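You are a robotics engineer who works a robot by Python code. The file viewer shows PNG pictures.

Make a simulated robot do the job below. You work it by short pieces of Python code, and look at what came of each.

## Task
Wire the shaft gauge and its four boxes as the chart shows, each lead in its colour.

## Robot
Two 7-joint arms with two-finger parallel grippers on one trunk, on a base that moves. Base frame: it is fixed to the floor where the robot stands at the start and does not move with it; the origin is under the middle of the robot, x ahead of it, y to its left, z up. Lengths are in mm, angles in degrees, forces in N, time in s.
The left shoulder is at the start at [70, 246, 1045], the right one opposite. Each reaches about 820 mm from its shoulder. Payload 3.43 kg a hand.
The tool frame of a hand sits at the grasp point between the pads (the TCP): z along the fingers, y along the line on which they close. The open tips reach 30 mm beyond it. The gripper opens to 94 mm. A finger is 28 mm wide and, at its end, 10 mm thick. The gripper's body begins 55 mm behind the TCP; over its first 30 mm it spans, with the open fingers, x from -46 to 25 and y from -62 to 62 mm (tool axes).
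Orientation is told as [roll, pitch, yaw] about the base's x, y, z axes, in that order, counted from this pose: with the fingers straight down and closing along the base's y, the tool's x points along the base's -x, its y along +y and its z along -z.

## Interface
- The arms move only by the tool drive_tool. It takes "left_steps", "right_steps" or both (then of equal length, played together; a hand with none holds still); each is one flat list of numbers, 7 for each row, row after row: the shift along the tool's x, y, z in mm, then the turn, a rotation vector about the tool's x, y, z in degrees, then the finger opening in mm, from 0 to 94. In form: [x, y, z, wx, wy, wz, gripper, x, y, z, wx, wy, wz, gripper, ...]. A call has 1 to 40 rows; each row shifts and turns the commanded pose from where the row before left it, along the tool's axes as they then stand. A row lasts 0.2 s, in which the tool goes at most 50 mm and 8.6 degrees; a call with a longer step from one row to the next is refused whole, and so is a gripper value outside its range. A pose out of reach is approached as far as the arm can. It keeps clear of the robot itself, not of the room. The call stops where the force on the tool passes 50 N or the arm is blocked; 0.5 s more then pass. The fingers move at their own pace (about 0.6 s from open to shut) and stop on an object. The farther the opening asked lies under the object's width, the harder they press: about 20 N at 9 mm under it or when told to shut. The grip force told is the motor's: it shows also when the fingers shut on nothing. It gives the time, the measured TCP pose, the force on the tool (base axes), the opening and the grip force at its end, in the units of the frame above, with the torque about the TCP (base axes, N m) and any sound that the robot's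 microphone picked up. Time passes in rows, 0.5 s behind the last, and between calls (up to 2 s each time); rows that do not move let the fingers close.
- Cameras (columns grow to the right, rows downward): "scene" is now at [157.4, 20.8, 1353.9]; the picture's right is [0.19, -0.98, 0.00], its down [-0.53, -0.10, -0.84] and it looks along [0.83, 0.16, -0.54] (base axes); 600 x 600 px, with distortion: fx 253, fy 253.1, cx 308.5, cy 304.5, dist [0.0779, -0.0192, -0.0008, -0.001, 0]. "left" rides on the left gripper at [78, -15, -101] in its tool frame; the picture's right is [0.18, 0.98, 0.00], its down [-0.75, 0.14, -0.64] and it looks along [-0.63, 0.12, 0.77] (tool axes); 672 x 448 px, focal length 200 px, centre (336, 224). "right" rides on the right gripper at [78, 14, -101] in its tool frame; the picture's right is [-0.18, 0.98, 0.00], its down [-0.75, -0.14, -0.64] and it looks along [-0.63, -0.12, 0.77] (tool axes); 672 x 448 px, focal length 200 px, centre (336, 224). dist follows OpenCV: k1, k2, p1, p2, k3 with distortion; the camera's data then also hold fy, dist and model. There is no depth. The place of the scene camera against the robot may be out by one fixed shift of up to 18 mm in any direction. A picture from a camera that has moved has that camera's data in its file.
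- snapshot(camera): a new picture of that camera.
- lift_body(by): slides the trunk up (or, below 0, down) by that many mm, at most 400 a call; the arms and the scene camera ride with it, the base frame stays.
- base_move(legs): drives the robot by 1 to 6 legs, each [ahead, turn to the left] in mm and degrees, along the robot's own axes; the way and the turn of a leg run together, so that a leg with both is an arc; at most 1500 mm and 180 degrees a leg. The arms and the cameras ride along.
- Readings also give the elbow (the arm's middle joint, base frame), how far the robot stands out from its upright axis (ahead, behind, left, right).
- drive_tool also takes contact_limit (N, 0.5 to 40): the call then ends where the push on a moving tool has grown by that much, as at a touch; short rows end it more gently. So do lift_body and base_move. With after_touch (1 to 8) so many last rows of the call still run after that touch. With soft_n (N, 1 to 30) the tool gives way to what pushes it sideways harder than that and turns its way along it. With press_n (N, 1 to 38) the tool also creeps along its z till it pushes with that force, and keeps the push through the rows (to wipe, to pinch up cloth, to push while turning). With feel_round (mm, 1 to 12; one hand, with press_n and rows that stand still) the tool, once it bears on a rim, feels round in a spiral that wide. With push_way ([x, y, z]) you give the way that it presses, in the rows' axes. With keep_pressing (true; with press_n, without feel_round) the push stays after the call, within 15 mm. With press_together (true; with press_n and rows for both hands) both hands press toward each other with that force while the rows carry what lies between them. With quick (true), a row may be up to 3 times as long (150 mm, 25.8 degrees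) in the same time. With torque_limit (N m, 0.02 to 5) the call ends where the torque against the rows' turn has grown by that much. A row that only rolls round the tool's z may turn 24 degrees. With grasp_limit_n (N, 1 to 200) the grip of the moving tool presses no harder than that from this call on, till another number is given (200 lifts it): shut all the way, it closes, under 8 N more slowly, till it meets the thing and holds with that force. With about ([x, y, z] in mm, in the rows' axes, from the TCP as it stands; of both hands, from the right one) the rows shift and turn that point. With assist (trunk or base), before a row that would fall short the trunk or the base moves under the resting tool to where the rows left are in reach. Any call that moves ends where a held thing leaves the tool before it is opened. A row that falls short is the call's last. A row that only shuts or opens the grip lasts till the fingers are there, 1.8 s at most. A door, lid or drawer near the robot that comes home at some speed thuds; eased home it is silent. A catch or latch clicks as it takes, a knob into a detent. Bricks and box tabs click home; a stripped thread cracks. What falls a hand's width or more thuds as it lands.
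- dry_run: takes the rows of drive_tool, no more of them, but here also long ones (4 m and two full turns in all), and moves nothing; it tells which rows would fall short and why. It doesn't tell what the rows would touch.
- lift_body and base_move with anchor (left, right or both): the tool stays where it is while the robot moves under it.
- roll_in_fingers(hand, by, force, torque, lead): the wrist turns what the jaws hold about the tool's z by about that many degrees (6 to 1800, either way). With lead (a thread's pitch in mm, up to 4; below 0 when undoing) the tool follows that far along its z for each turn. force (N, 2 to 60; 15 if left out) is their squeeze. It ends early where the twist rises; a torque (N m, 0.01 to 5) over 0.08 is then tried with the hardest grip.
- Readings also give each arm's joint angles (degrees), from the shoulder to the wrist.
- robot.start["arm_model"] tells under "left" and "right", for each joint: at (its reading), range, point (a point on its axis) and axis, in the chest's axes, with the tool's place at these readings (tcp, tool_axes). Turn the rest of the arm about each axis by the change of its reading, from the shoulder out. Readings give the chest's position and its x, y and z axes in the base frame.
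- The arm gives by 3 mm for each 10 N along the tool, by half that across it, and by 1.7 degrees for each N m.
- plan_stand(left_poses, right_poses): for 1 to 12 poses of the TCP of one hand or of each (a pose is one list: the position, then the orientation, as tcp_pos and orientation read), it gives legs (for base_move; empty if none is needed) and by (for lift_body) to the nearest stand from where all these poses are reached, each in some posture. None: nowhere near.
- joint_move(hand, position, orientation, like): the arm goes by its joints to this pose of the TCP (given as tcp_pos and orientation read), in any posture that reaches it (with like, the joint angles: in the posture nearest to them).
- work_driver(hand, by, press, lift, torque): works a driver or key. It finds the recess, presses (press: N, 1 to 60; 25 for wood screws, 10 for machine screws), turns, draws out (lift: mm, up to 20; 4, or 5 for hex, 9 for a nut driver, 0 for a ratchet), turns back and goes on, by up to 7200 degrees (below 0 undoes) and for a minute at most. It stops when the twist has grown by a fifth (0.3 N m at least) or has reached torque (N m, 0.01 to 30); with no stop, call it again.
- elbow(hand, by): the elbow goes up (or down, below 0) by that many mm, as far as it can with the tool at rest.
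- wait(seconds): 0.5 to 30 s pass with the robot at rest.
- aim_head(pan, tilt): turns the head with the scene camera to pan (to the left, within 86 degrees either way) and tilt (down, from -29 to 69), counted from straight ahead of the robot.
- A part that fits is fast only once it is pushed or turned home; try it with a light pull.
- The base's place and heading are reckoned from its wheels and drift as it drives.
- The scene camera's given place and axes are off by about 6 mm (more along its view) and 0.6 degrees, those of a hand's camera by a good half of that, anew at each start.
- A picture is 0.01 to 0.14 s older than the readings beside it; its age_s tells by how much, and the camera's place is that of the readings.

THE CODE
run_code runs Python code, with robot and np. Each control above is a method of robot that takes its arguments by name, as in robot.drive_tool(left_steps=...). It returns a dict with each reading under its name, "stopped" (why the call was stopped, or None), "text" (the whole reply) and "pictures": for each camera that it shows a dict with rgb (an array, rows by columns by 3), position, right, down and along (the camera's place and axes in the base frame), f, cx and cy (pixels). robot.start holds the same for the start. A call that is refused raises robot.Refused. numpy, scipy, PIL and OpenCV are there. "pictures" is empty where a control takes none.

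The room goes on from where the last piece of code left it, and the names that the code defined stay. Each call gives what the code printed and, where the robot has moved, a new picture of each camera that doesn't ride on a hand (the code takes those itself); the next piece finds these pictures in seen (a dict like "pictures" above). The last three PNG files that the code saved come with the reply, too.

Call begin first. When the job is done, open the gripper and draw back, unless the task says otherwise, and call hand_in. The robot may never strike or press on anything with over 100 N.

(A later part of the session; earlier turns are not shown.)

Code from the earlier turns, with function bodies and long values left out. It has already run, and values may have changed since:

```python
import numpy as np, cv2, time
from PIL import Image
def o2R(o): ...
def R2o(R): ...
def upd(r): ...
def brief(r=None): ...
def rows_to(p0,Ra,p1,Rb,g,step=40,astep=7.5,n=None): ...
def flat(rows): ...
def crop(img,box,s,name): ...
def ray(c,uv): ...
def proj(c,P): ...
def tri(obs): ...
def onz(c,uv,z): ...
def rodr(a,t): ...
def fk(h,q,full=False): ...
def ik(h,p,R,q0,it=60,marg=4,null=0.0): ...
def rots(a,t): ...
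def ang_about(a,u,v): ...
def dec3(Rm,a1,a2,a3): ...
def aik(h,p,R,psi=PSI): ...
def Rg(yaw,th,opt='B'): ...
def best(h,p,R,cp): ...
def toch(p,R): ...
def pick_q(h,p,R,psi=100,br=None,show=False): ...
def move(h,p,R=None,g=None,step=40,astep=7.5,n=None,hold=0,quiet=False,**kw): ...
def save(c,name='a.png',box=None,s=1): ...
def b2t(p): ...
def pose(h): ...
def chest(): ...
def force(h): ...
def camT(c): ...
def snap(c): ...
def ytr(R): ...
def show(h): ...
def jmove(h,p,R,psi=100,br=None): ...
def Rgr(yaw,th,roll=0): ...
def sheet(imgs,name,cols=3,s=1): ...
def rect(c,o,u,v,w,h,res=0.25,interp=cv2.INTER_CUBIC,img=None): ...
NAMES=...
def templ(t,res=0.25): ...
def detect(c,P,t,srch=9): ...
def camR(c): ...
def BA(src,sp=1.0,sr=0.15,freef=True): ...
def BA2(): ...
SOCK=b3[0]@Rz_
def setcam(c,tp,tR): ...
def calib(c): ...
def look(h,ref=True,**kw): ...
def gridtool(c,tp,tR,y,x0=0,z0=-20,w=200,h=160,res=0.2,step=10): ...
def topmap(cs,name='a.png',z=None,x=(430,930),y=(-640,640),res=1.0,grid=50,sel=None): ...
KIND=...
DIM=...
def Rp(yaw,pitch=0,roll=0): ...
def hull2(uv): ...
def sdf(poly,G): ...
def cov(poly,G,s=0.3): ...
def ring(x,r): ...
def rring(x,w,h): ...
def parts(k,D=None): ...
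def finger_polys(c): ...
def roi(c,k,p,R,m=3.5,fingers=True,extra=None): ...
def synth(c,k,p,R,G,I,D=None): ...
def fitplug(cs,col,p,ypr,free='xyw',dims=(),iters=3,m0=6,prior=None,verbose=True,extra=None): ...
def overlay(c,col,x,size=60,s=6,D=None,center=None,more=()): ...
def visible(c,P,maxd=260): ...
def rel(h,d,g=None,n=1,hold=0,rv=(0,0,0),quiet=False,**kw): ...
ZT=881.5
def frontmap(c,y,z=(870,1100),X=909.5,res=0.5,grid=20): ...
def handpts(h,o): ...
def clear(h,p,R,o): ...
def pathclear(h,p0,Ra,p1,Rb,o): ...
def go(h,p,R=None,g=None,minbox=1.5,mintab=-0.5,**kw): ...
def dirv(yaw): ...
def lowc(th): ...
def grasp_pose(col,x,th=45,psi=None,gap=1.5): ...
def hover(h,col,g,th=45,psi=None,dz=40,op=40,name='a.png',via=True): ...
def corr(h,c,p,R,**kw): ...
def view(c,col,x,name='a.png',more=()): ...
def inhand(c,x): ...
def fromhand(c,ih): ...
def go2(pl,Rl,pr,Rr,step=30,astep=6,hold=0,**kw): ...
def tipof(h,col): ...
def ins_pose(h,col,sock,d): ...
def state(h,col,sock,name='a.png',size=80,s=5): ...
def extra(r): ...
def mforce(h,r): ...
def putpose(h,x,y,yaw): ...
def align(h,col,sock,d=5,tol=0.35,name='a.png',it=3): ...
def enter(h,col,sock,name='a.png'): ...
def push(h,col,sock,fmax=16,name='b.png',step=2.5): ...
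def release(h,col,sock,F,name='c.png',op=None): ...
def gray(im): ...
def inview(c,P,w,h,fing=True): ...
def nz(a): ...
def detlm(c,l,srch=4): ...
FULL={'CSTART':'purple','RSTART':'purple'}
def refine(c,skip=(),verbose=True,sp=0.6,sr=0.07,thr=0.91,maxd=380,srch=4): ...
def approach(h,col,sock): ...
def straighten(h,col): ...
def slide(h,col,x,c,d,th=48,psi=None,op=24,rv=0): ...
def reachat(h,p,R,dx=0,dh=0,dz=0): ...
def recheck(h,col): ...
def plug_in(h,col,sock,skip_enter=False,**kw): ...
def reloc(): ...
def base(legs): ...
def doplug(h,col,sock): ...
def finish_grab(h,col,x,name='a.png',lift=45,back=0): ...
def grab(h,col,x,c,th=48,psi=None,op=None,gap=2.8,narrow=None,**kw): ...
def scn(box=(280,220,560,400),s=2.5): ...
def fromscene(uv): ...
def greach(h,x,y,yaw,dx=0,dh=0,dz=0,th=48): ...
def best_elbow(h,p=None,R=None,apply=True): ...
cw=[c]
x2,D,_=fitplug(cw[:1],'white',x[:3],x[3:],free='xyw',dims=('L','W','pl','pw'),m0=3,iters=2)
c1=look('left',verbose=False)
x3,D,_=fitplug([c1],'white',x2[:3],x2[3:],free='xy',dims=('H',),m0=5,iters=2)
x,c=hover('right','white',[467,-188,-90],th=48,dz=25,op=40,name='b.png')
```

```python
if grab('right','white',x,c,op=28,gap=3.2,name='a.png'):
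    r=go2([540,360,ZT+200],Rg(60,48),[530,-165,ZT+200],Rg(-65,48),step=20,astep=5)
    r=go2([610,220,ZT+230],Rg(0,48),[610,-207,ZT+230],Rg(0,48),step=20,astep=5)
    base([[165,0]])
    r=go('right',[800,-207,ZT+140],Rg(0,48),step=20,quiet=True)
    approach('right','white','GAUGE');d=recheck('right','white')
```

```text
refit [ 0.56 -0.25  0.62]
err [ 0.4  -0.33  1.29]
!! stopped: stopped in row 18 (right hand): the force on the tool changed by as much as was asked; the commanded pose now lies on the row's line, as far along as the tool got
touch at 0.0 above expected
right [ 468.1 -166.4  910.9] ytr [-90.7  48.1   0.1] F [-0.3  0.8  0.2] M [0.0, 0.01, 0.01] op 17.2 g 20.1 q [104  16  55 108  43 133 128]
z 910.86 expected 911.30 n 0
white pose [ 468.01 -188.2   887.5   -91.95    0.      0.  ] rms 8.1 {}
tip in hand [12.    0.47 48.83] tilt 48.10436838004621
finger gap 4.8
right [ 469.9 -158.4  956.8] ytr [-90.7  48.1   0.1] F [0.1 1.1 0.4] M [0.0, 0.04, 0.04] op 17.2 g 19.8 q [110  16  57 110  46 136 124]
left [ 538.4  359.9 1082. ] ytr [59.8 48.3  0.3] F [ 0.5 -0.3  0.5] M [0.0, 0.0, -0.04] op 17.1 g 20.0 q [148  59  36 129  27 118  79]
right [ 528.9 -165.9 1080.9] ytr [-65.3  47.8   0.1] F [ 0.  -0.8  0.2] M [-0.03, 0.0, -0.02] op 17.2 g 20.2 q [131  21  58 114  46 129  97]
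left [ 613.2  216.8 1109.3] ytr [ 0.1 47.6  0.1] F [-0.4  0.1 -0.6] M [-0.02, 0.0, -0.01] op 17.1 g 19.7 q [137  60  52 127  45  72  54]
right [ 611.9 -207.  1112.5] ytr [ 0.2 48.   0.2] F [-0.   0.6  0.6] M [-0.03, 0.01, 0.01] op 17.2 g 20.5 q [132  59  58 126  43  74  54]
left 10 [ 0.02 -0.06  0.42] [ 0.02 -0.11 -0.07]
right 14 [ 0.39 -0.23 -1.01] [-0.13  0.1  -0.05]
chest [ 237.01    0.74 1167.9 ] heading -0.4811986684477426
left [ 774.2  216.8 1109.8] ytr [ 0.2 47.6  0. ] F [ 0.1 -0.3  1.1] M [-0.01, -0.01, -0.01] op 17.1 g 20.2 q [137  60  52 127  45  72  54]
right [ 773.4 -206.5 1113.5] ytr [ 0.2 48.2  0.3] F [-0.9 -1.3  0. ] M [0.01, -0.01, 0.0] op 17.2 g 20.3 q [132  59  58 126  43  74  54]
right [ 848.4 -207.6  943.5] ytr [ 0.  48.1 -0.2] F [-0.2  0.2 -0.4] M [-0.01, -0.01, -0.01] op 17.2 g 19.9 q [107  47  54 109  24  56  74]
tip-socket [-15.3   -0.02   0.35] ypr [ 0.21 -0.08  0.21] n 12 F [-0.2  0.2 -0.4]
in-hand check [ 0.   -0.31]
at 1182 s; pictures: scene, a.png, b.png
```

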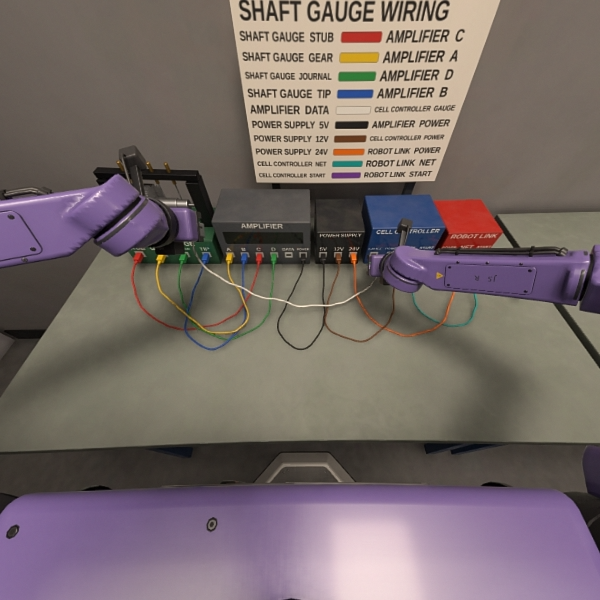

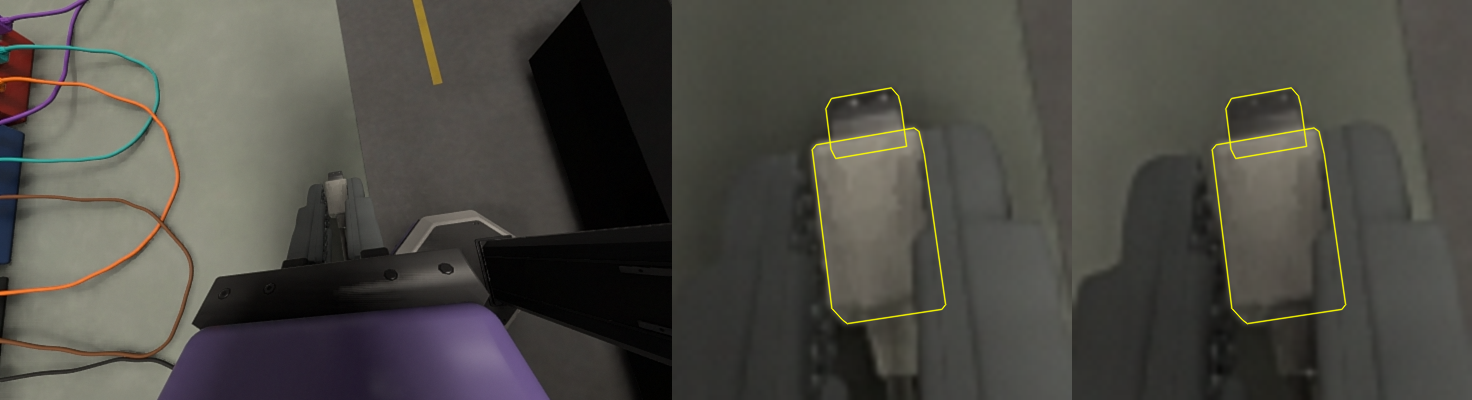

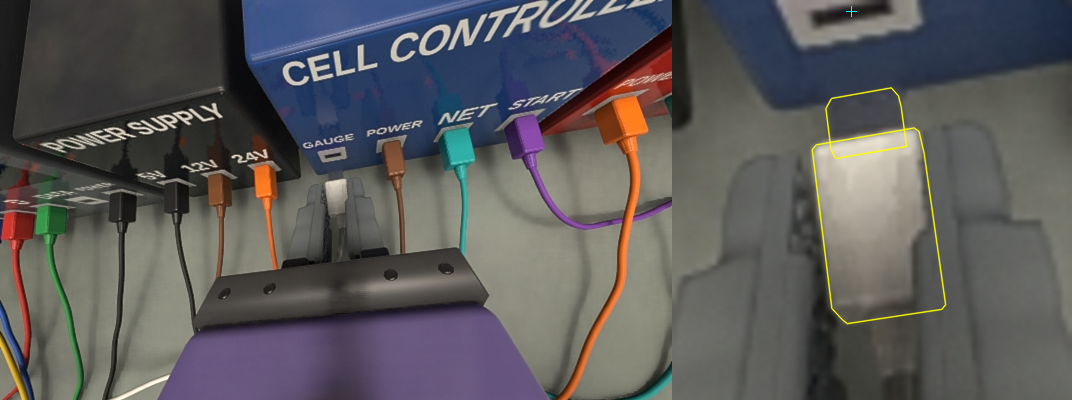

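```python
ok=plug_in('right','white','GAUGE')
```

```text
tip-socket [-15.3   -0.02   0.35] ypr [ 0.21 -0.08  0.21] n 12 F [-0.2  0.2 -0.4]
tip-socket [-8.63  0.35  0.82] ypr [ 0.29 -0.08  0.19] n 12 F [ 0.6 -0.5  0.3]
tip-socket [-3.86 -0.06 -0.6 ] ypr [ 0.28 -0.06  0.19] n 13 F [0.2 0.1 0.1]
tip-socket [1.36 0.36 0.01] ypr [ 0.23 -0.04  0.2 ] n 13 F [-2.8 -0.6  1.4]
tip-socket [2.3  0.52 0.01] ypr [ 0.15 -0.41 -0.28] n 13 F [-6.3 -0.6  0.5]
  depth 5.4 F [-7.7  -1.12  1.95]  
  depth 5.3 F [-10.35  -0.56   0.09]  
!! heard snap
  depth 9.5 F [-8.4  -1.28  0.19] snap 
  depth 9.6 F [-13.94  -1.36   0.85]  
  depth 9.7 F [-18.39  -1.73   0.5 ]  
tip-socket [ 8.82  0.27 -0.01] ypr [ 0.15 -1.02 -0.27] n 11 F [-17.4  -1.3   0.1]
heard ['snap'] short of flush by 0.2
unloaded [-3.11 -0.93  1.64]
light pull [ 1.9  -0.26  0.46]
tip-socket [8.73 0.27 0.07] ypr [ 0.22 -0.1  -0.28] n 13 F [ 1.8 -0.   0.2]
seat gap 0.5 0.4284458749334874 0.4585673496012943
at 1199 s; pictures: scene, a.png, b.png, c.png
```

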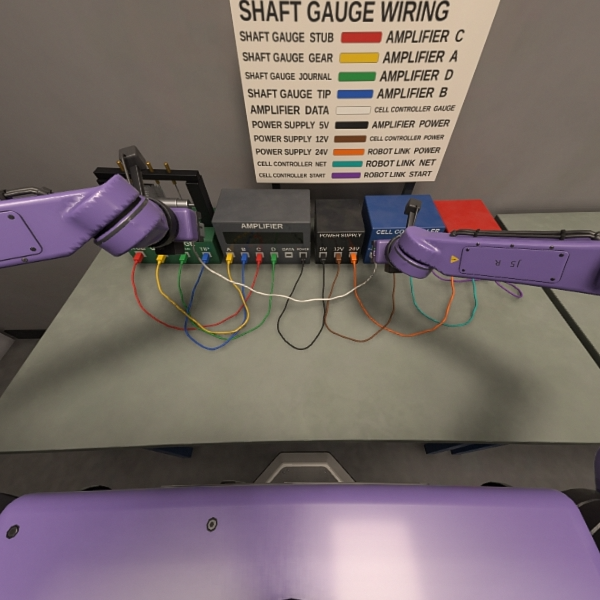

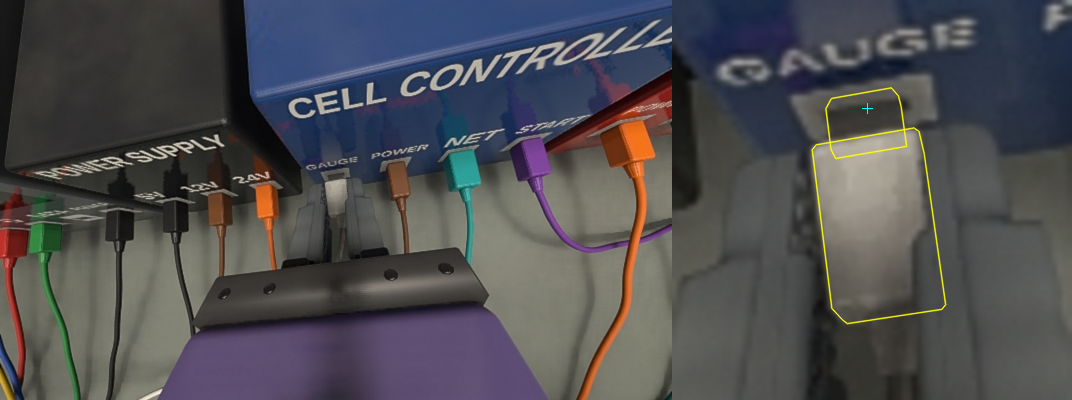

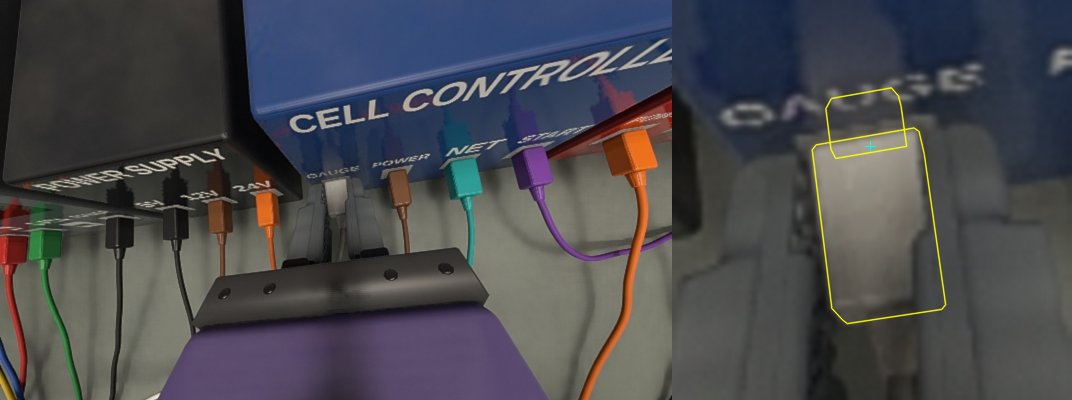

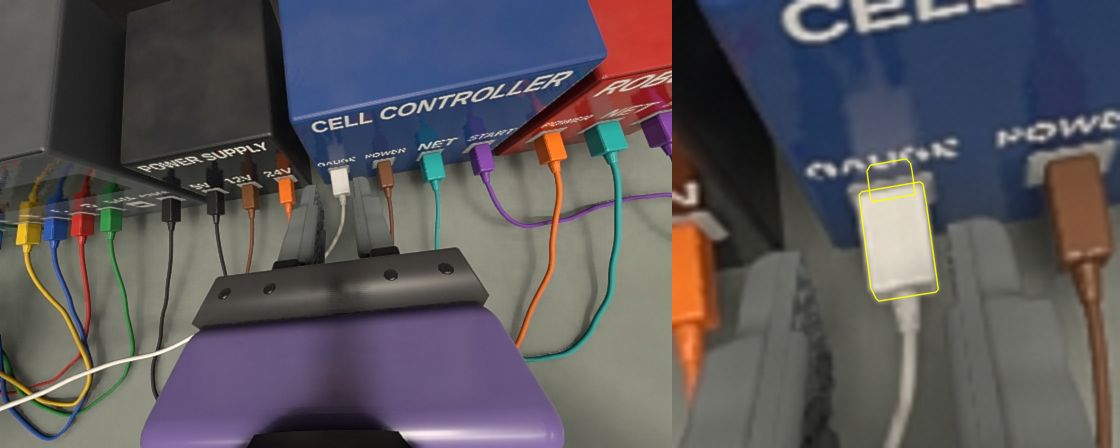

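```python
r=go('right',[800,-260,ZT+190],Rg(0,48),g=32,quiet=True)
r=go('right',[780,-400,ZT+200],Rg(0,48),quiet=True)
r=go('left',[800,50,ZT+160],Rg(0,48),step=20,quiet=True)
ok=doplug('left','white','DATA')
if ok: r=go('left',[790,100,ZT+170],Rg(0,50),g=32,quiet=True)
```

```text
left [851.6  39.4 944.6] ytr [-0.1 48.4 -0.2] F [ 0.1  0.5 -0.2] M [0.03, -0.03, -0.01] op 17.1 g 19.6 q [106  18  56  97  28  68  84]
tip-socket [-14.18   0.68  -0.21] ypr [-0.08  0.18  0.08] n 11 F [ 0.1  0.5 -0.2]
in-hand check [-0.09  0.24]
tip-socket [-14.18   0.68  -0.21] ypr [-0.08  0.18  0.08] n 11 F [ 0.1  0.5 -0.2]
tip-socket [-8.88  0.06  0.14] ypr [-0.09  0.25  0.05] n 10 F [-0.2 -1.  -0.4]
tip-socket [-2.52 -0.76 -0.55] ypr [-0.06 -0.23 -0.34] n 10 F [-0.1  0.   0. ]
tip-socket [ 1.2  -0.46 -0.21] ypr [-0.06 -0.37 -0.4 ] n 10 F [-3.1  0.7 -0.5]
tip-socket [ 2.25 -0.25 -0.21] ypr [-0.04 -0.32 -0.4 ] n 10 F [-3.7  0.8 -0.1]
  depth 4.5 F [-6.68  1.15 -0.25]  
  depth 4.5 F [-9.24  1.55 -0.53]  
!! heard snap
  depth 8.9 F [-7.81  0.75 -2.36] snap 
  depth 9.0 F [-9.49  0.59 -2.65]  
  depth 9.0 F [-14.49   0.9   -2.02]  
  depth 9.0 F [-19.97   2.27  -0.63]  
tip-socket [ 9.04  0.02 -0.3 ] ypr [-0.03 -1.15 -0.29] n 9 F [-20.2   2.5  -0.2]
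heard ['snap'] short of flush by -0.0
unloaded [-3.76  1.01 -0.66]
light pull [1.24 0.41 0.45]
tip-socket [ 9.04  0.04 -0.21] ypr [-0.04 -0.02 -0.29] n 9 F [ 2.5 -0.   0.4]
seat gap 0.3 -0.4628118710308726 0.007126078391107127
at 1228 s; pictures: scene, a.png, b.png, c.png
```

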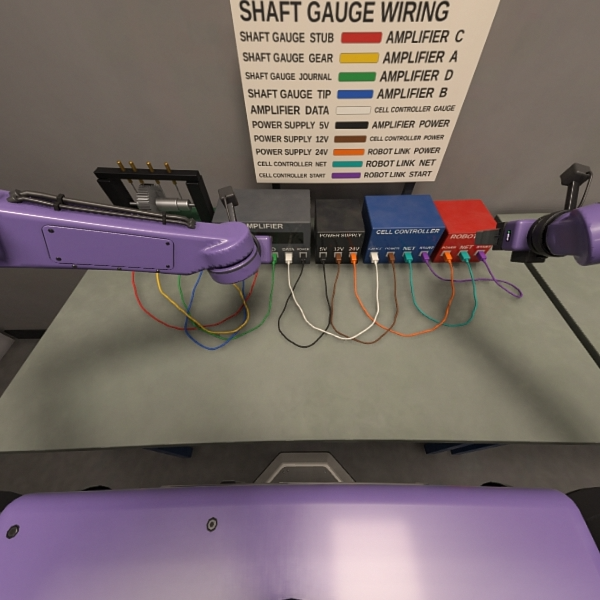

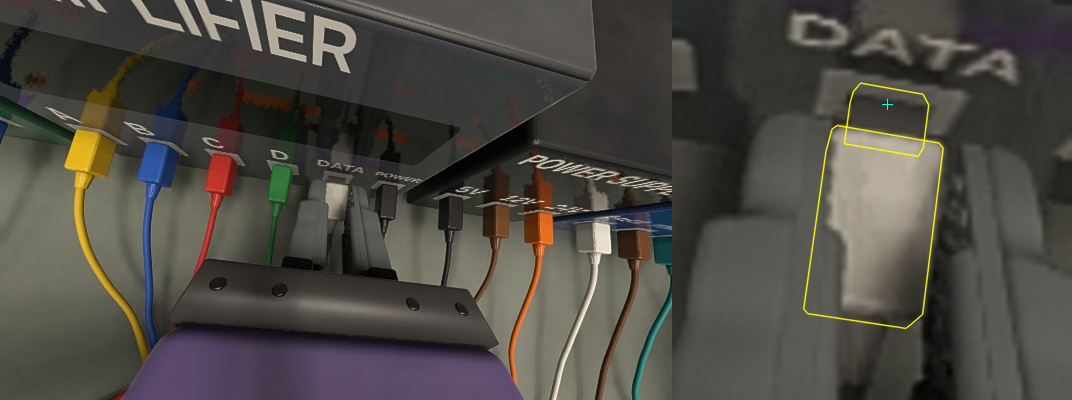

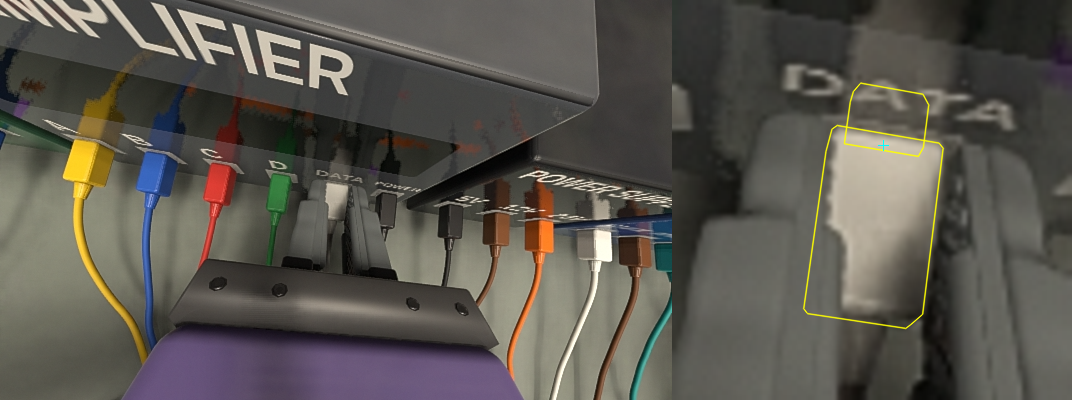

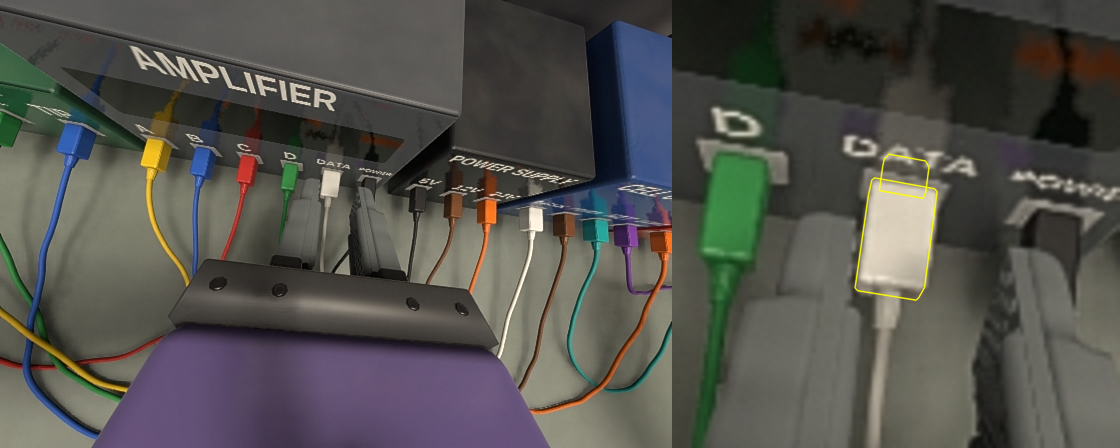

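```python
FV=[]
for h,ysx in(('left',(60,180,300,420)),('right',(-460,-340,-230,-110))):
    for yy in ysx:
        r=go(h,[815,yy,ZT+115],Rg(0,55),g=94,hold=1,quiet=True);c=look(h,verbose=False);FV.append(c)
    if h=='left': r=go('left',[760,380,ZT+230],Rg(0,50),quiet=True)
r=go('right',[770,-380,ZT+230],Rg(0,50),quiet=True)
print([(c['nob'],round(c['rms'],2)) for c in FV])
ims=[]
for i,n in enumerate(NAMES):
    col=FULL[n];P=SOCK[i]-[13.7,0,0];cs=sorted([c for c in FV if all(sdf(f,proj(c,P-[10,0,0]))[0]>6 for f in finger_polys(c))],key=lambda c:abs(c['position'][1]-P[1]))[:2]
    k=KIND[col];pl=DIM[k]['pl'];DIM[k]['pl']=3.0 if k in 'nh' else DIM[k]['pw']/2
    x2,_,_=fitplug(cs,col,P,[0,0,0],free='xy',m0=3,iters=1,verbose=False)
    im=overlay(cs[0],col,np.r_[P,0,0,0],56,4,center=P+[6,0,6]);DIM[k]['pl']=pl
    cv2.putText(im,n,(3,218),0,.55,(255,255,255),2);ims.append(im);print(n,col,'gap %.1f'%(P[0]-x2[0]),end=' | ')
sheet(ims,'a.png',cols=7)
sheet([FV[i]['rgb'][:280] for i in(3,1,7,5)],'b.png',cols=2)
```

```text
[(16, np.float64(0.05)), (18, np.float64(0.05)), (13, np.float64(0.04)), (10, np.float64(0.05)), (14, np.float64(0.05)), (18, np.float64(0.02)), (18, np.float64(0.04)), (20, np.float64(0.05))]
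STUB red gap 0.4 | GEAR yellow gap 0.5 | JOUR green gap 0.6 | TIP blue gap 0.6 | A yellow gap 0.4 | B blue gap 0.5 | C red gap 0.4 | D green gap 0.6 | DATA white gap 0.5 | APOW black gap 0.3 | 5V black gap 0.5 | 12V brown gap 0.7 | 24V orange gap 0.6 | GAUGE white gap 0.8 | CPOW brown gap 0.7 | CNET teal gap 0.6 | CSTART purple gap 0.7 | RPOW orange gap 0.9 | RNET teal gap 0.4 | RSTART purple gap 0.4 |
at 1242 s; pictures: scene, a.png, b.png
```

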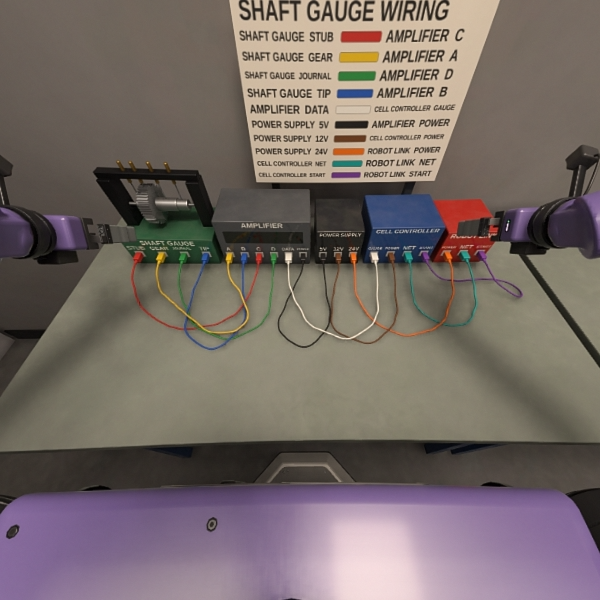

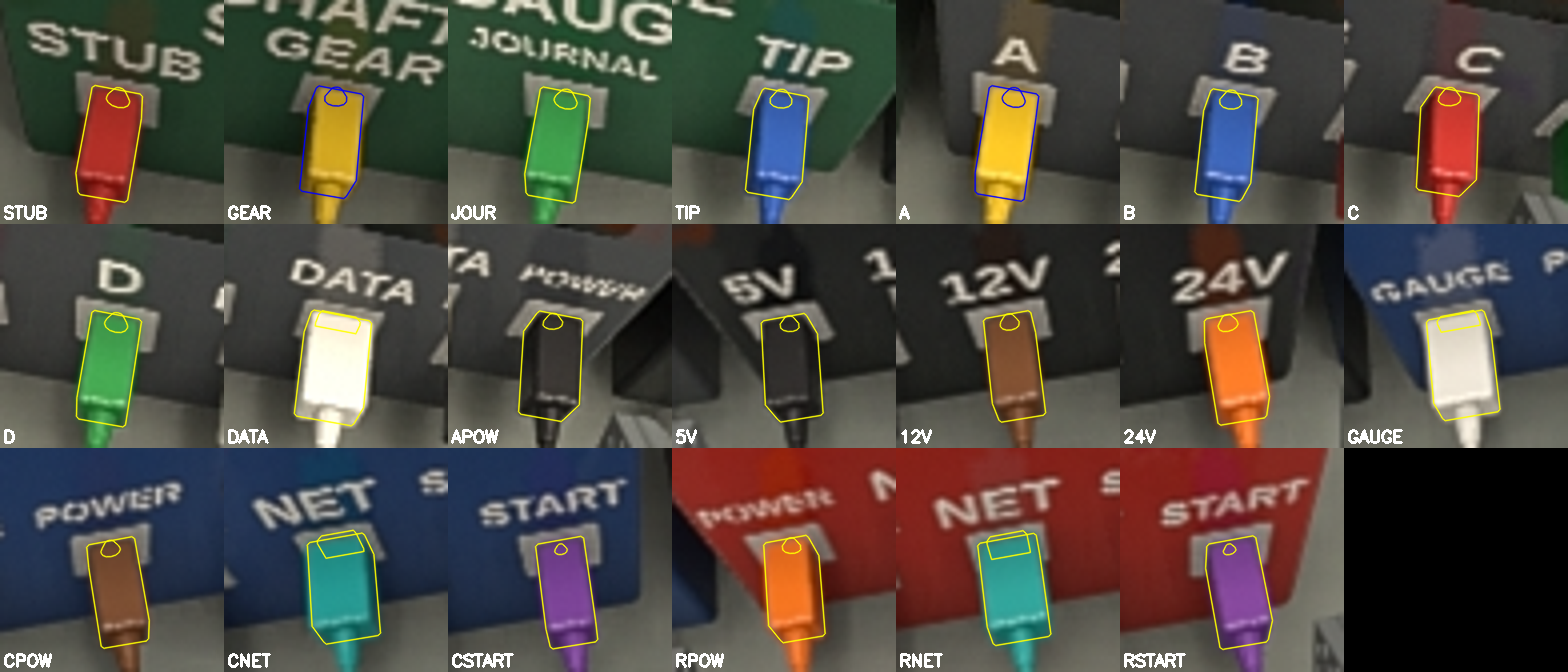

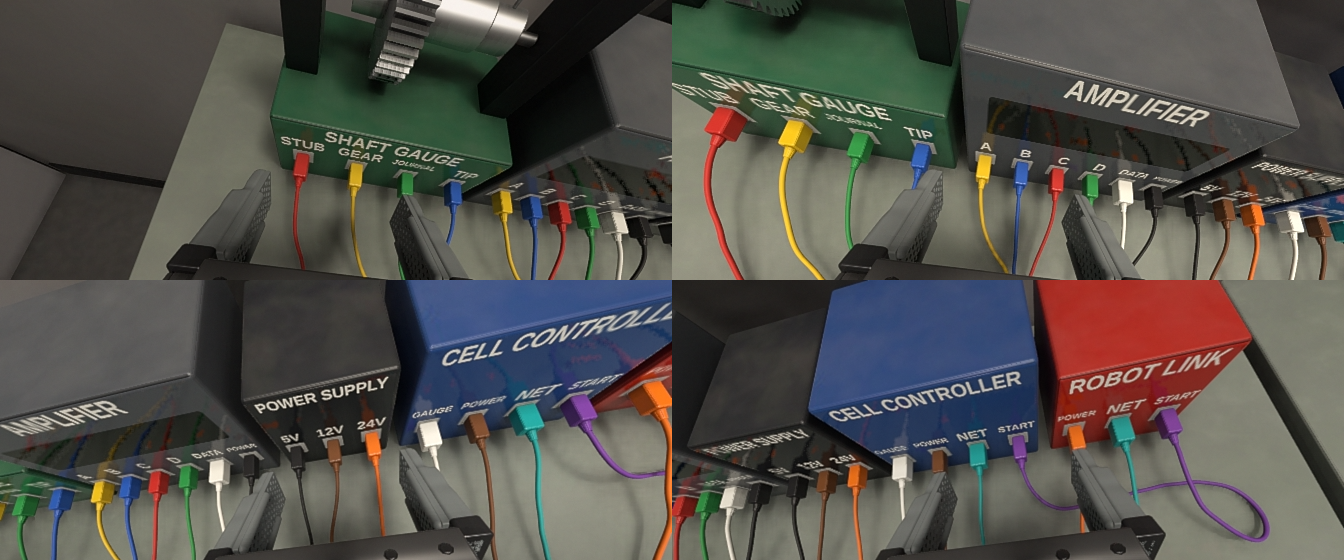

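```python
r=upd(robot.base_move(legs=[[-150,0]]));extra(r);print(r['stopped'])
r=upd(robot.wait(seconds=3));extra(r);show('left');show('right')
save(snap('scene'),'a.png',(110,0,530,320),3)
```

```text
None
left [ 609.9  384.1 1109.8] ytr [ 0.4 50.4 -0.1] F [-0.6 -0.3  1.4] M [-0.01, -0.02, 0.01] op 94.1 g 0.0 q [151  96  43 126  44  74  17]
right [ 625.2 -375.9 1112.8] ytr [ 0.2 50.3  0.1] F [-0.9  0.6  0.2] M [-0.01, -0.02, 0.0] op 93.7 g 0.1 q [143  89  49 123  48  68  21]
at 1246 s; pictures: scene, a.png
```

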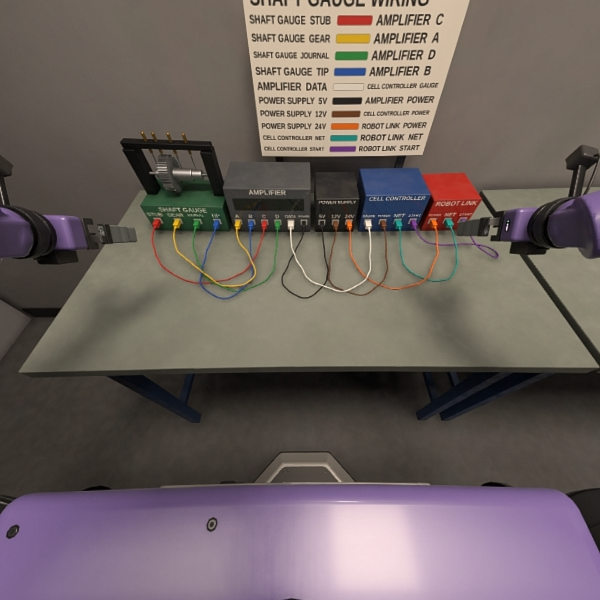

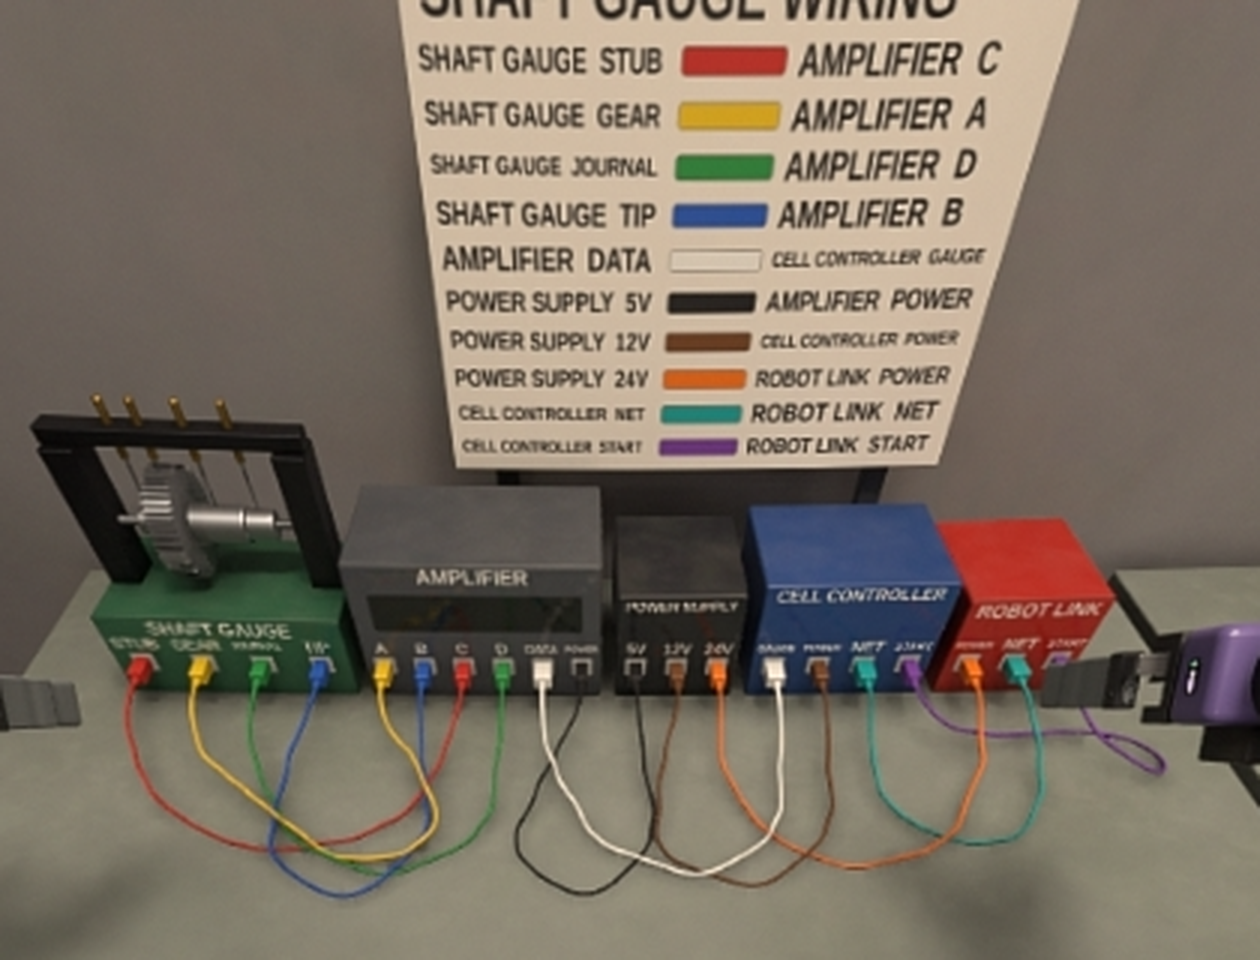

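Request:
hand_in()

```text
Handed in.
```

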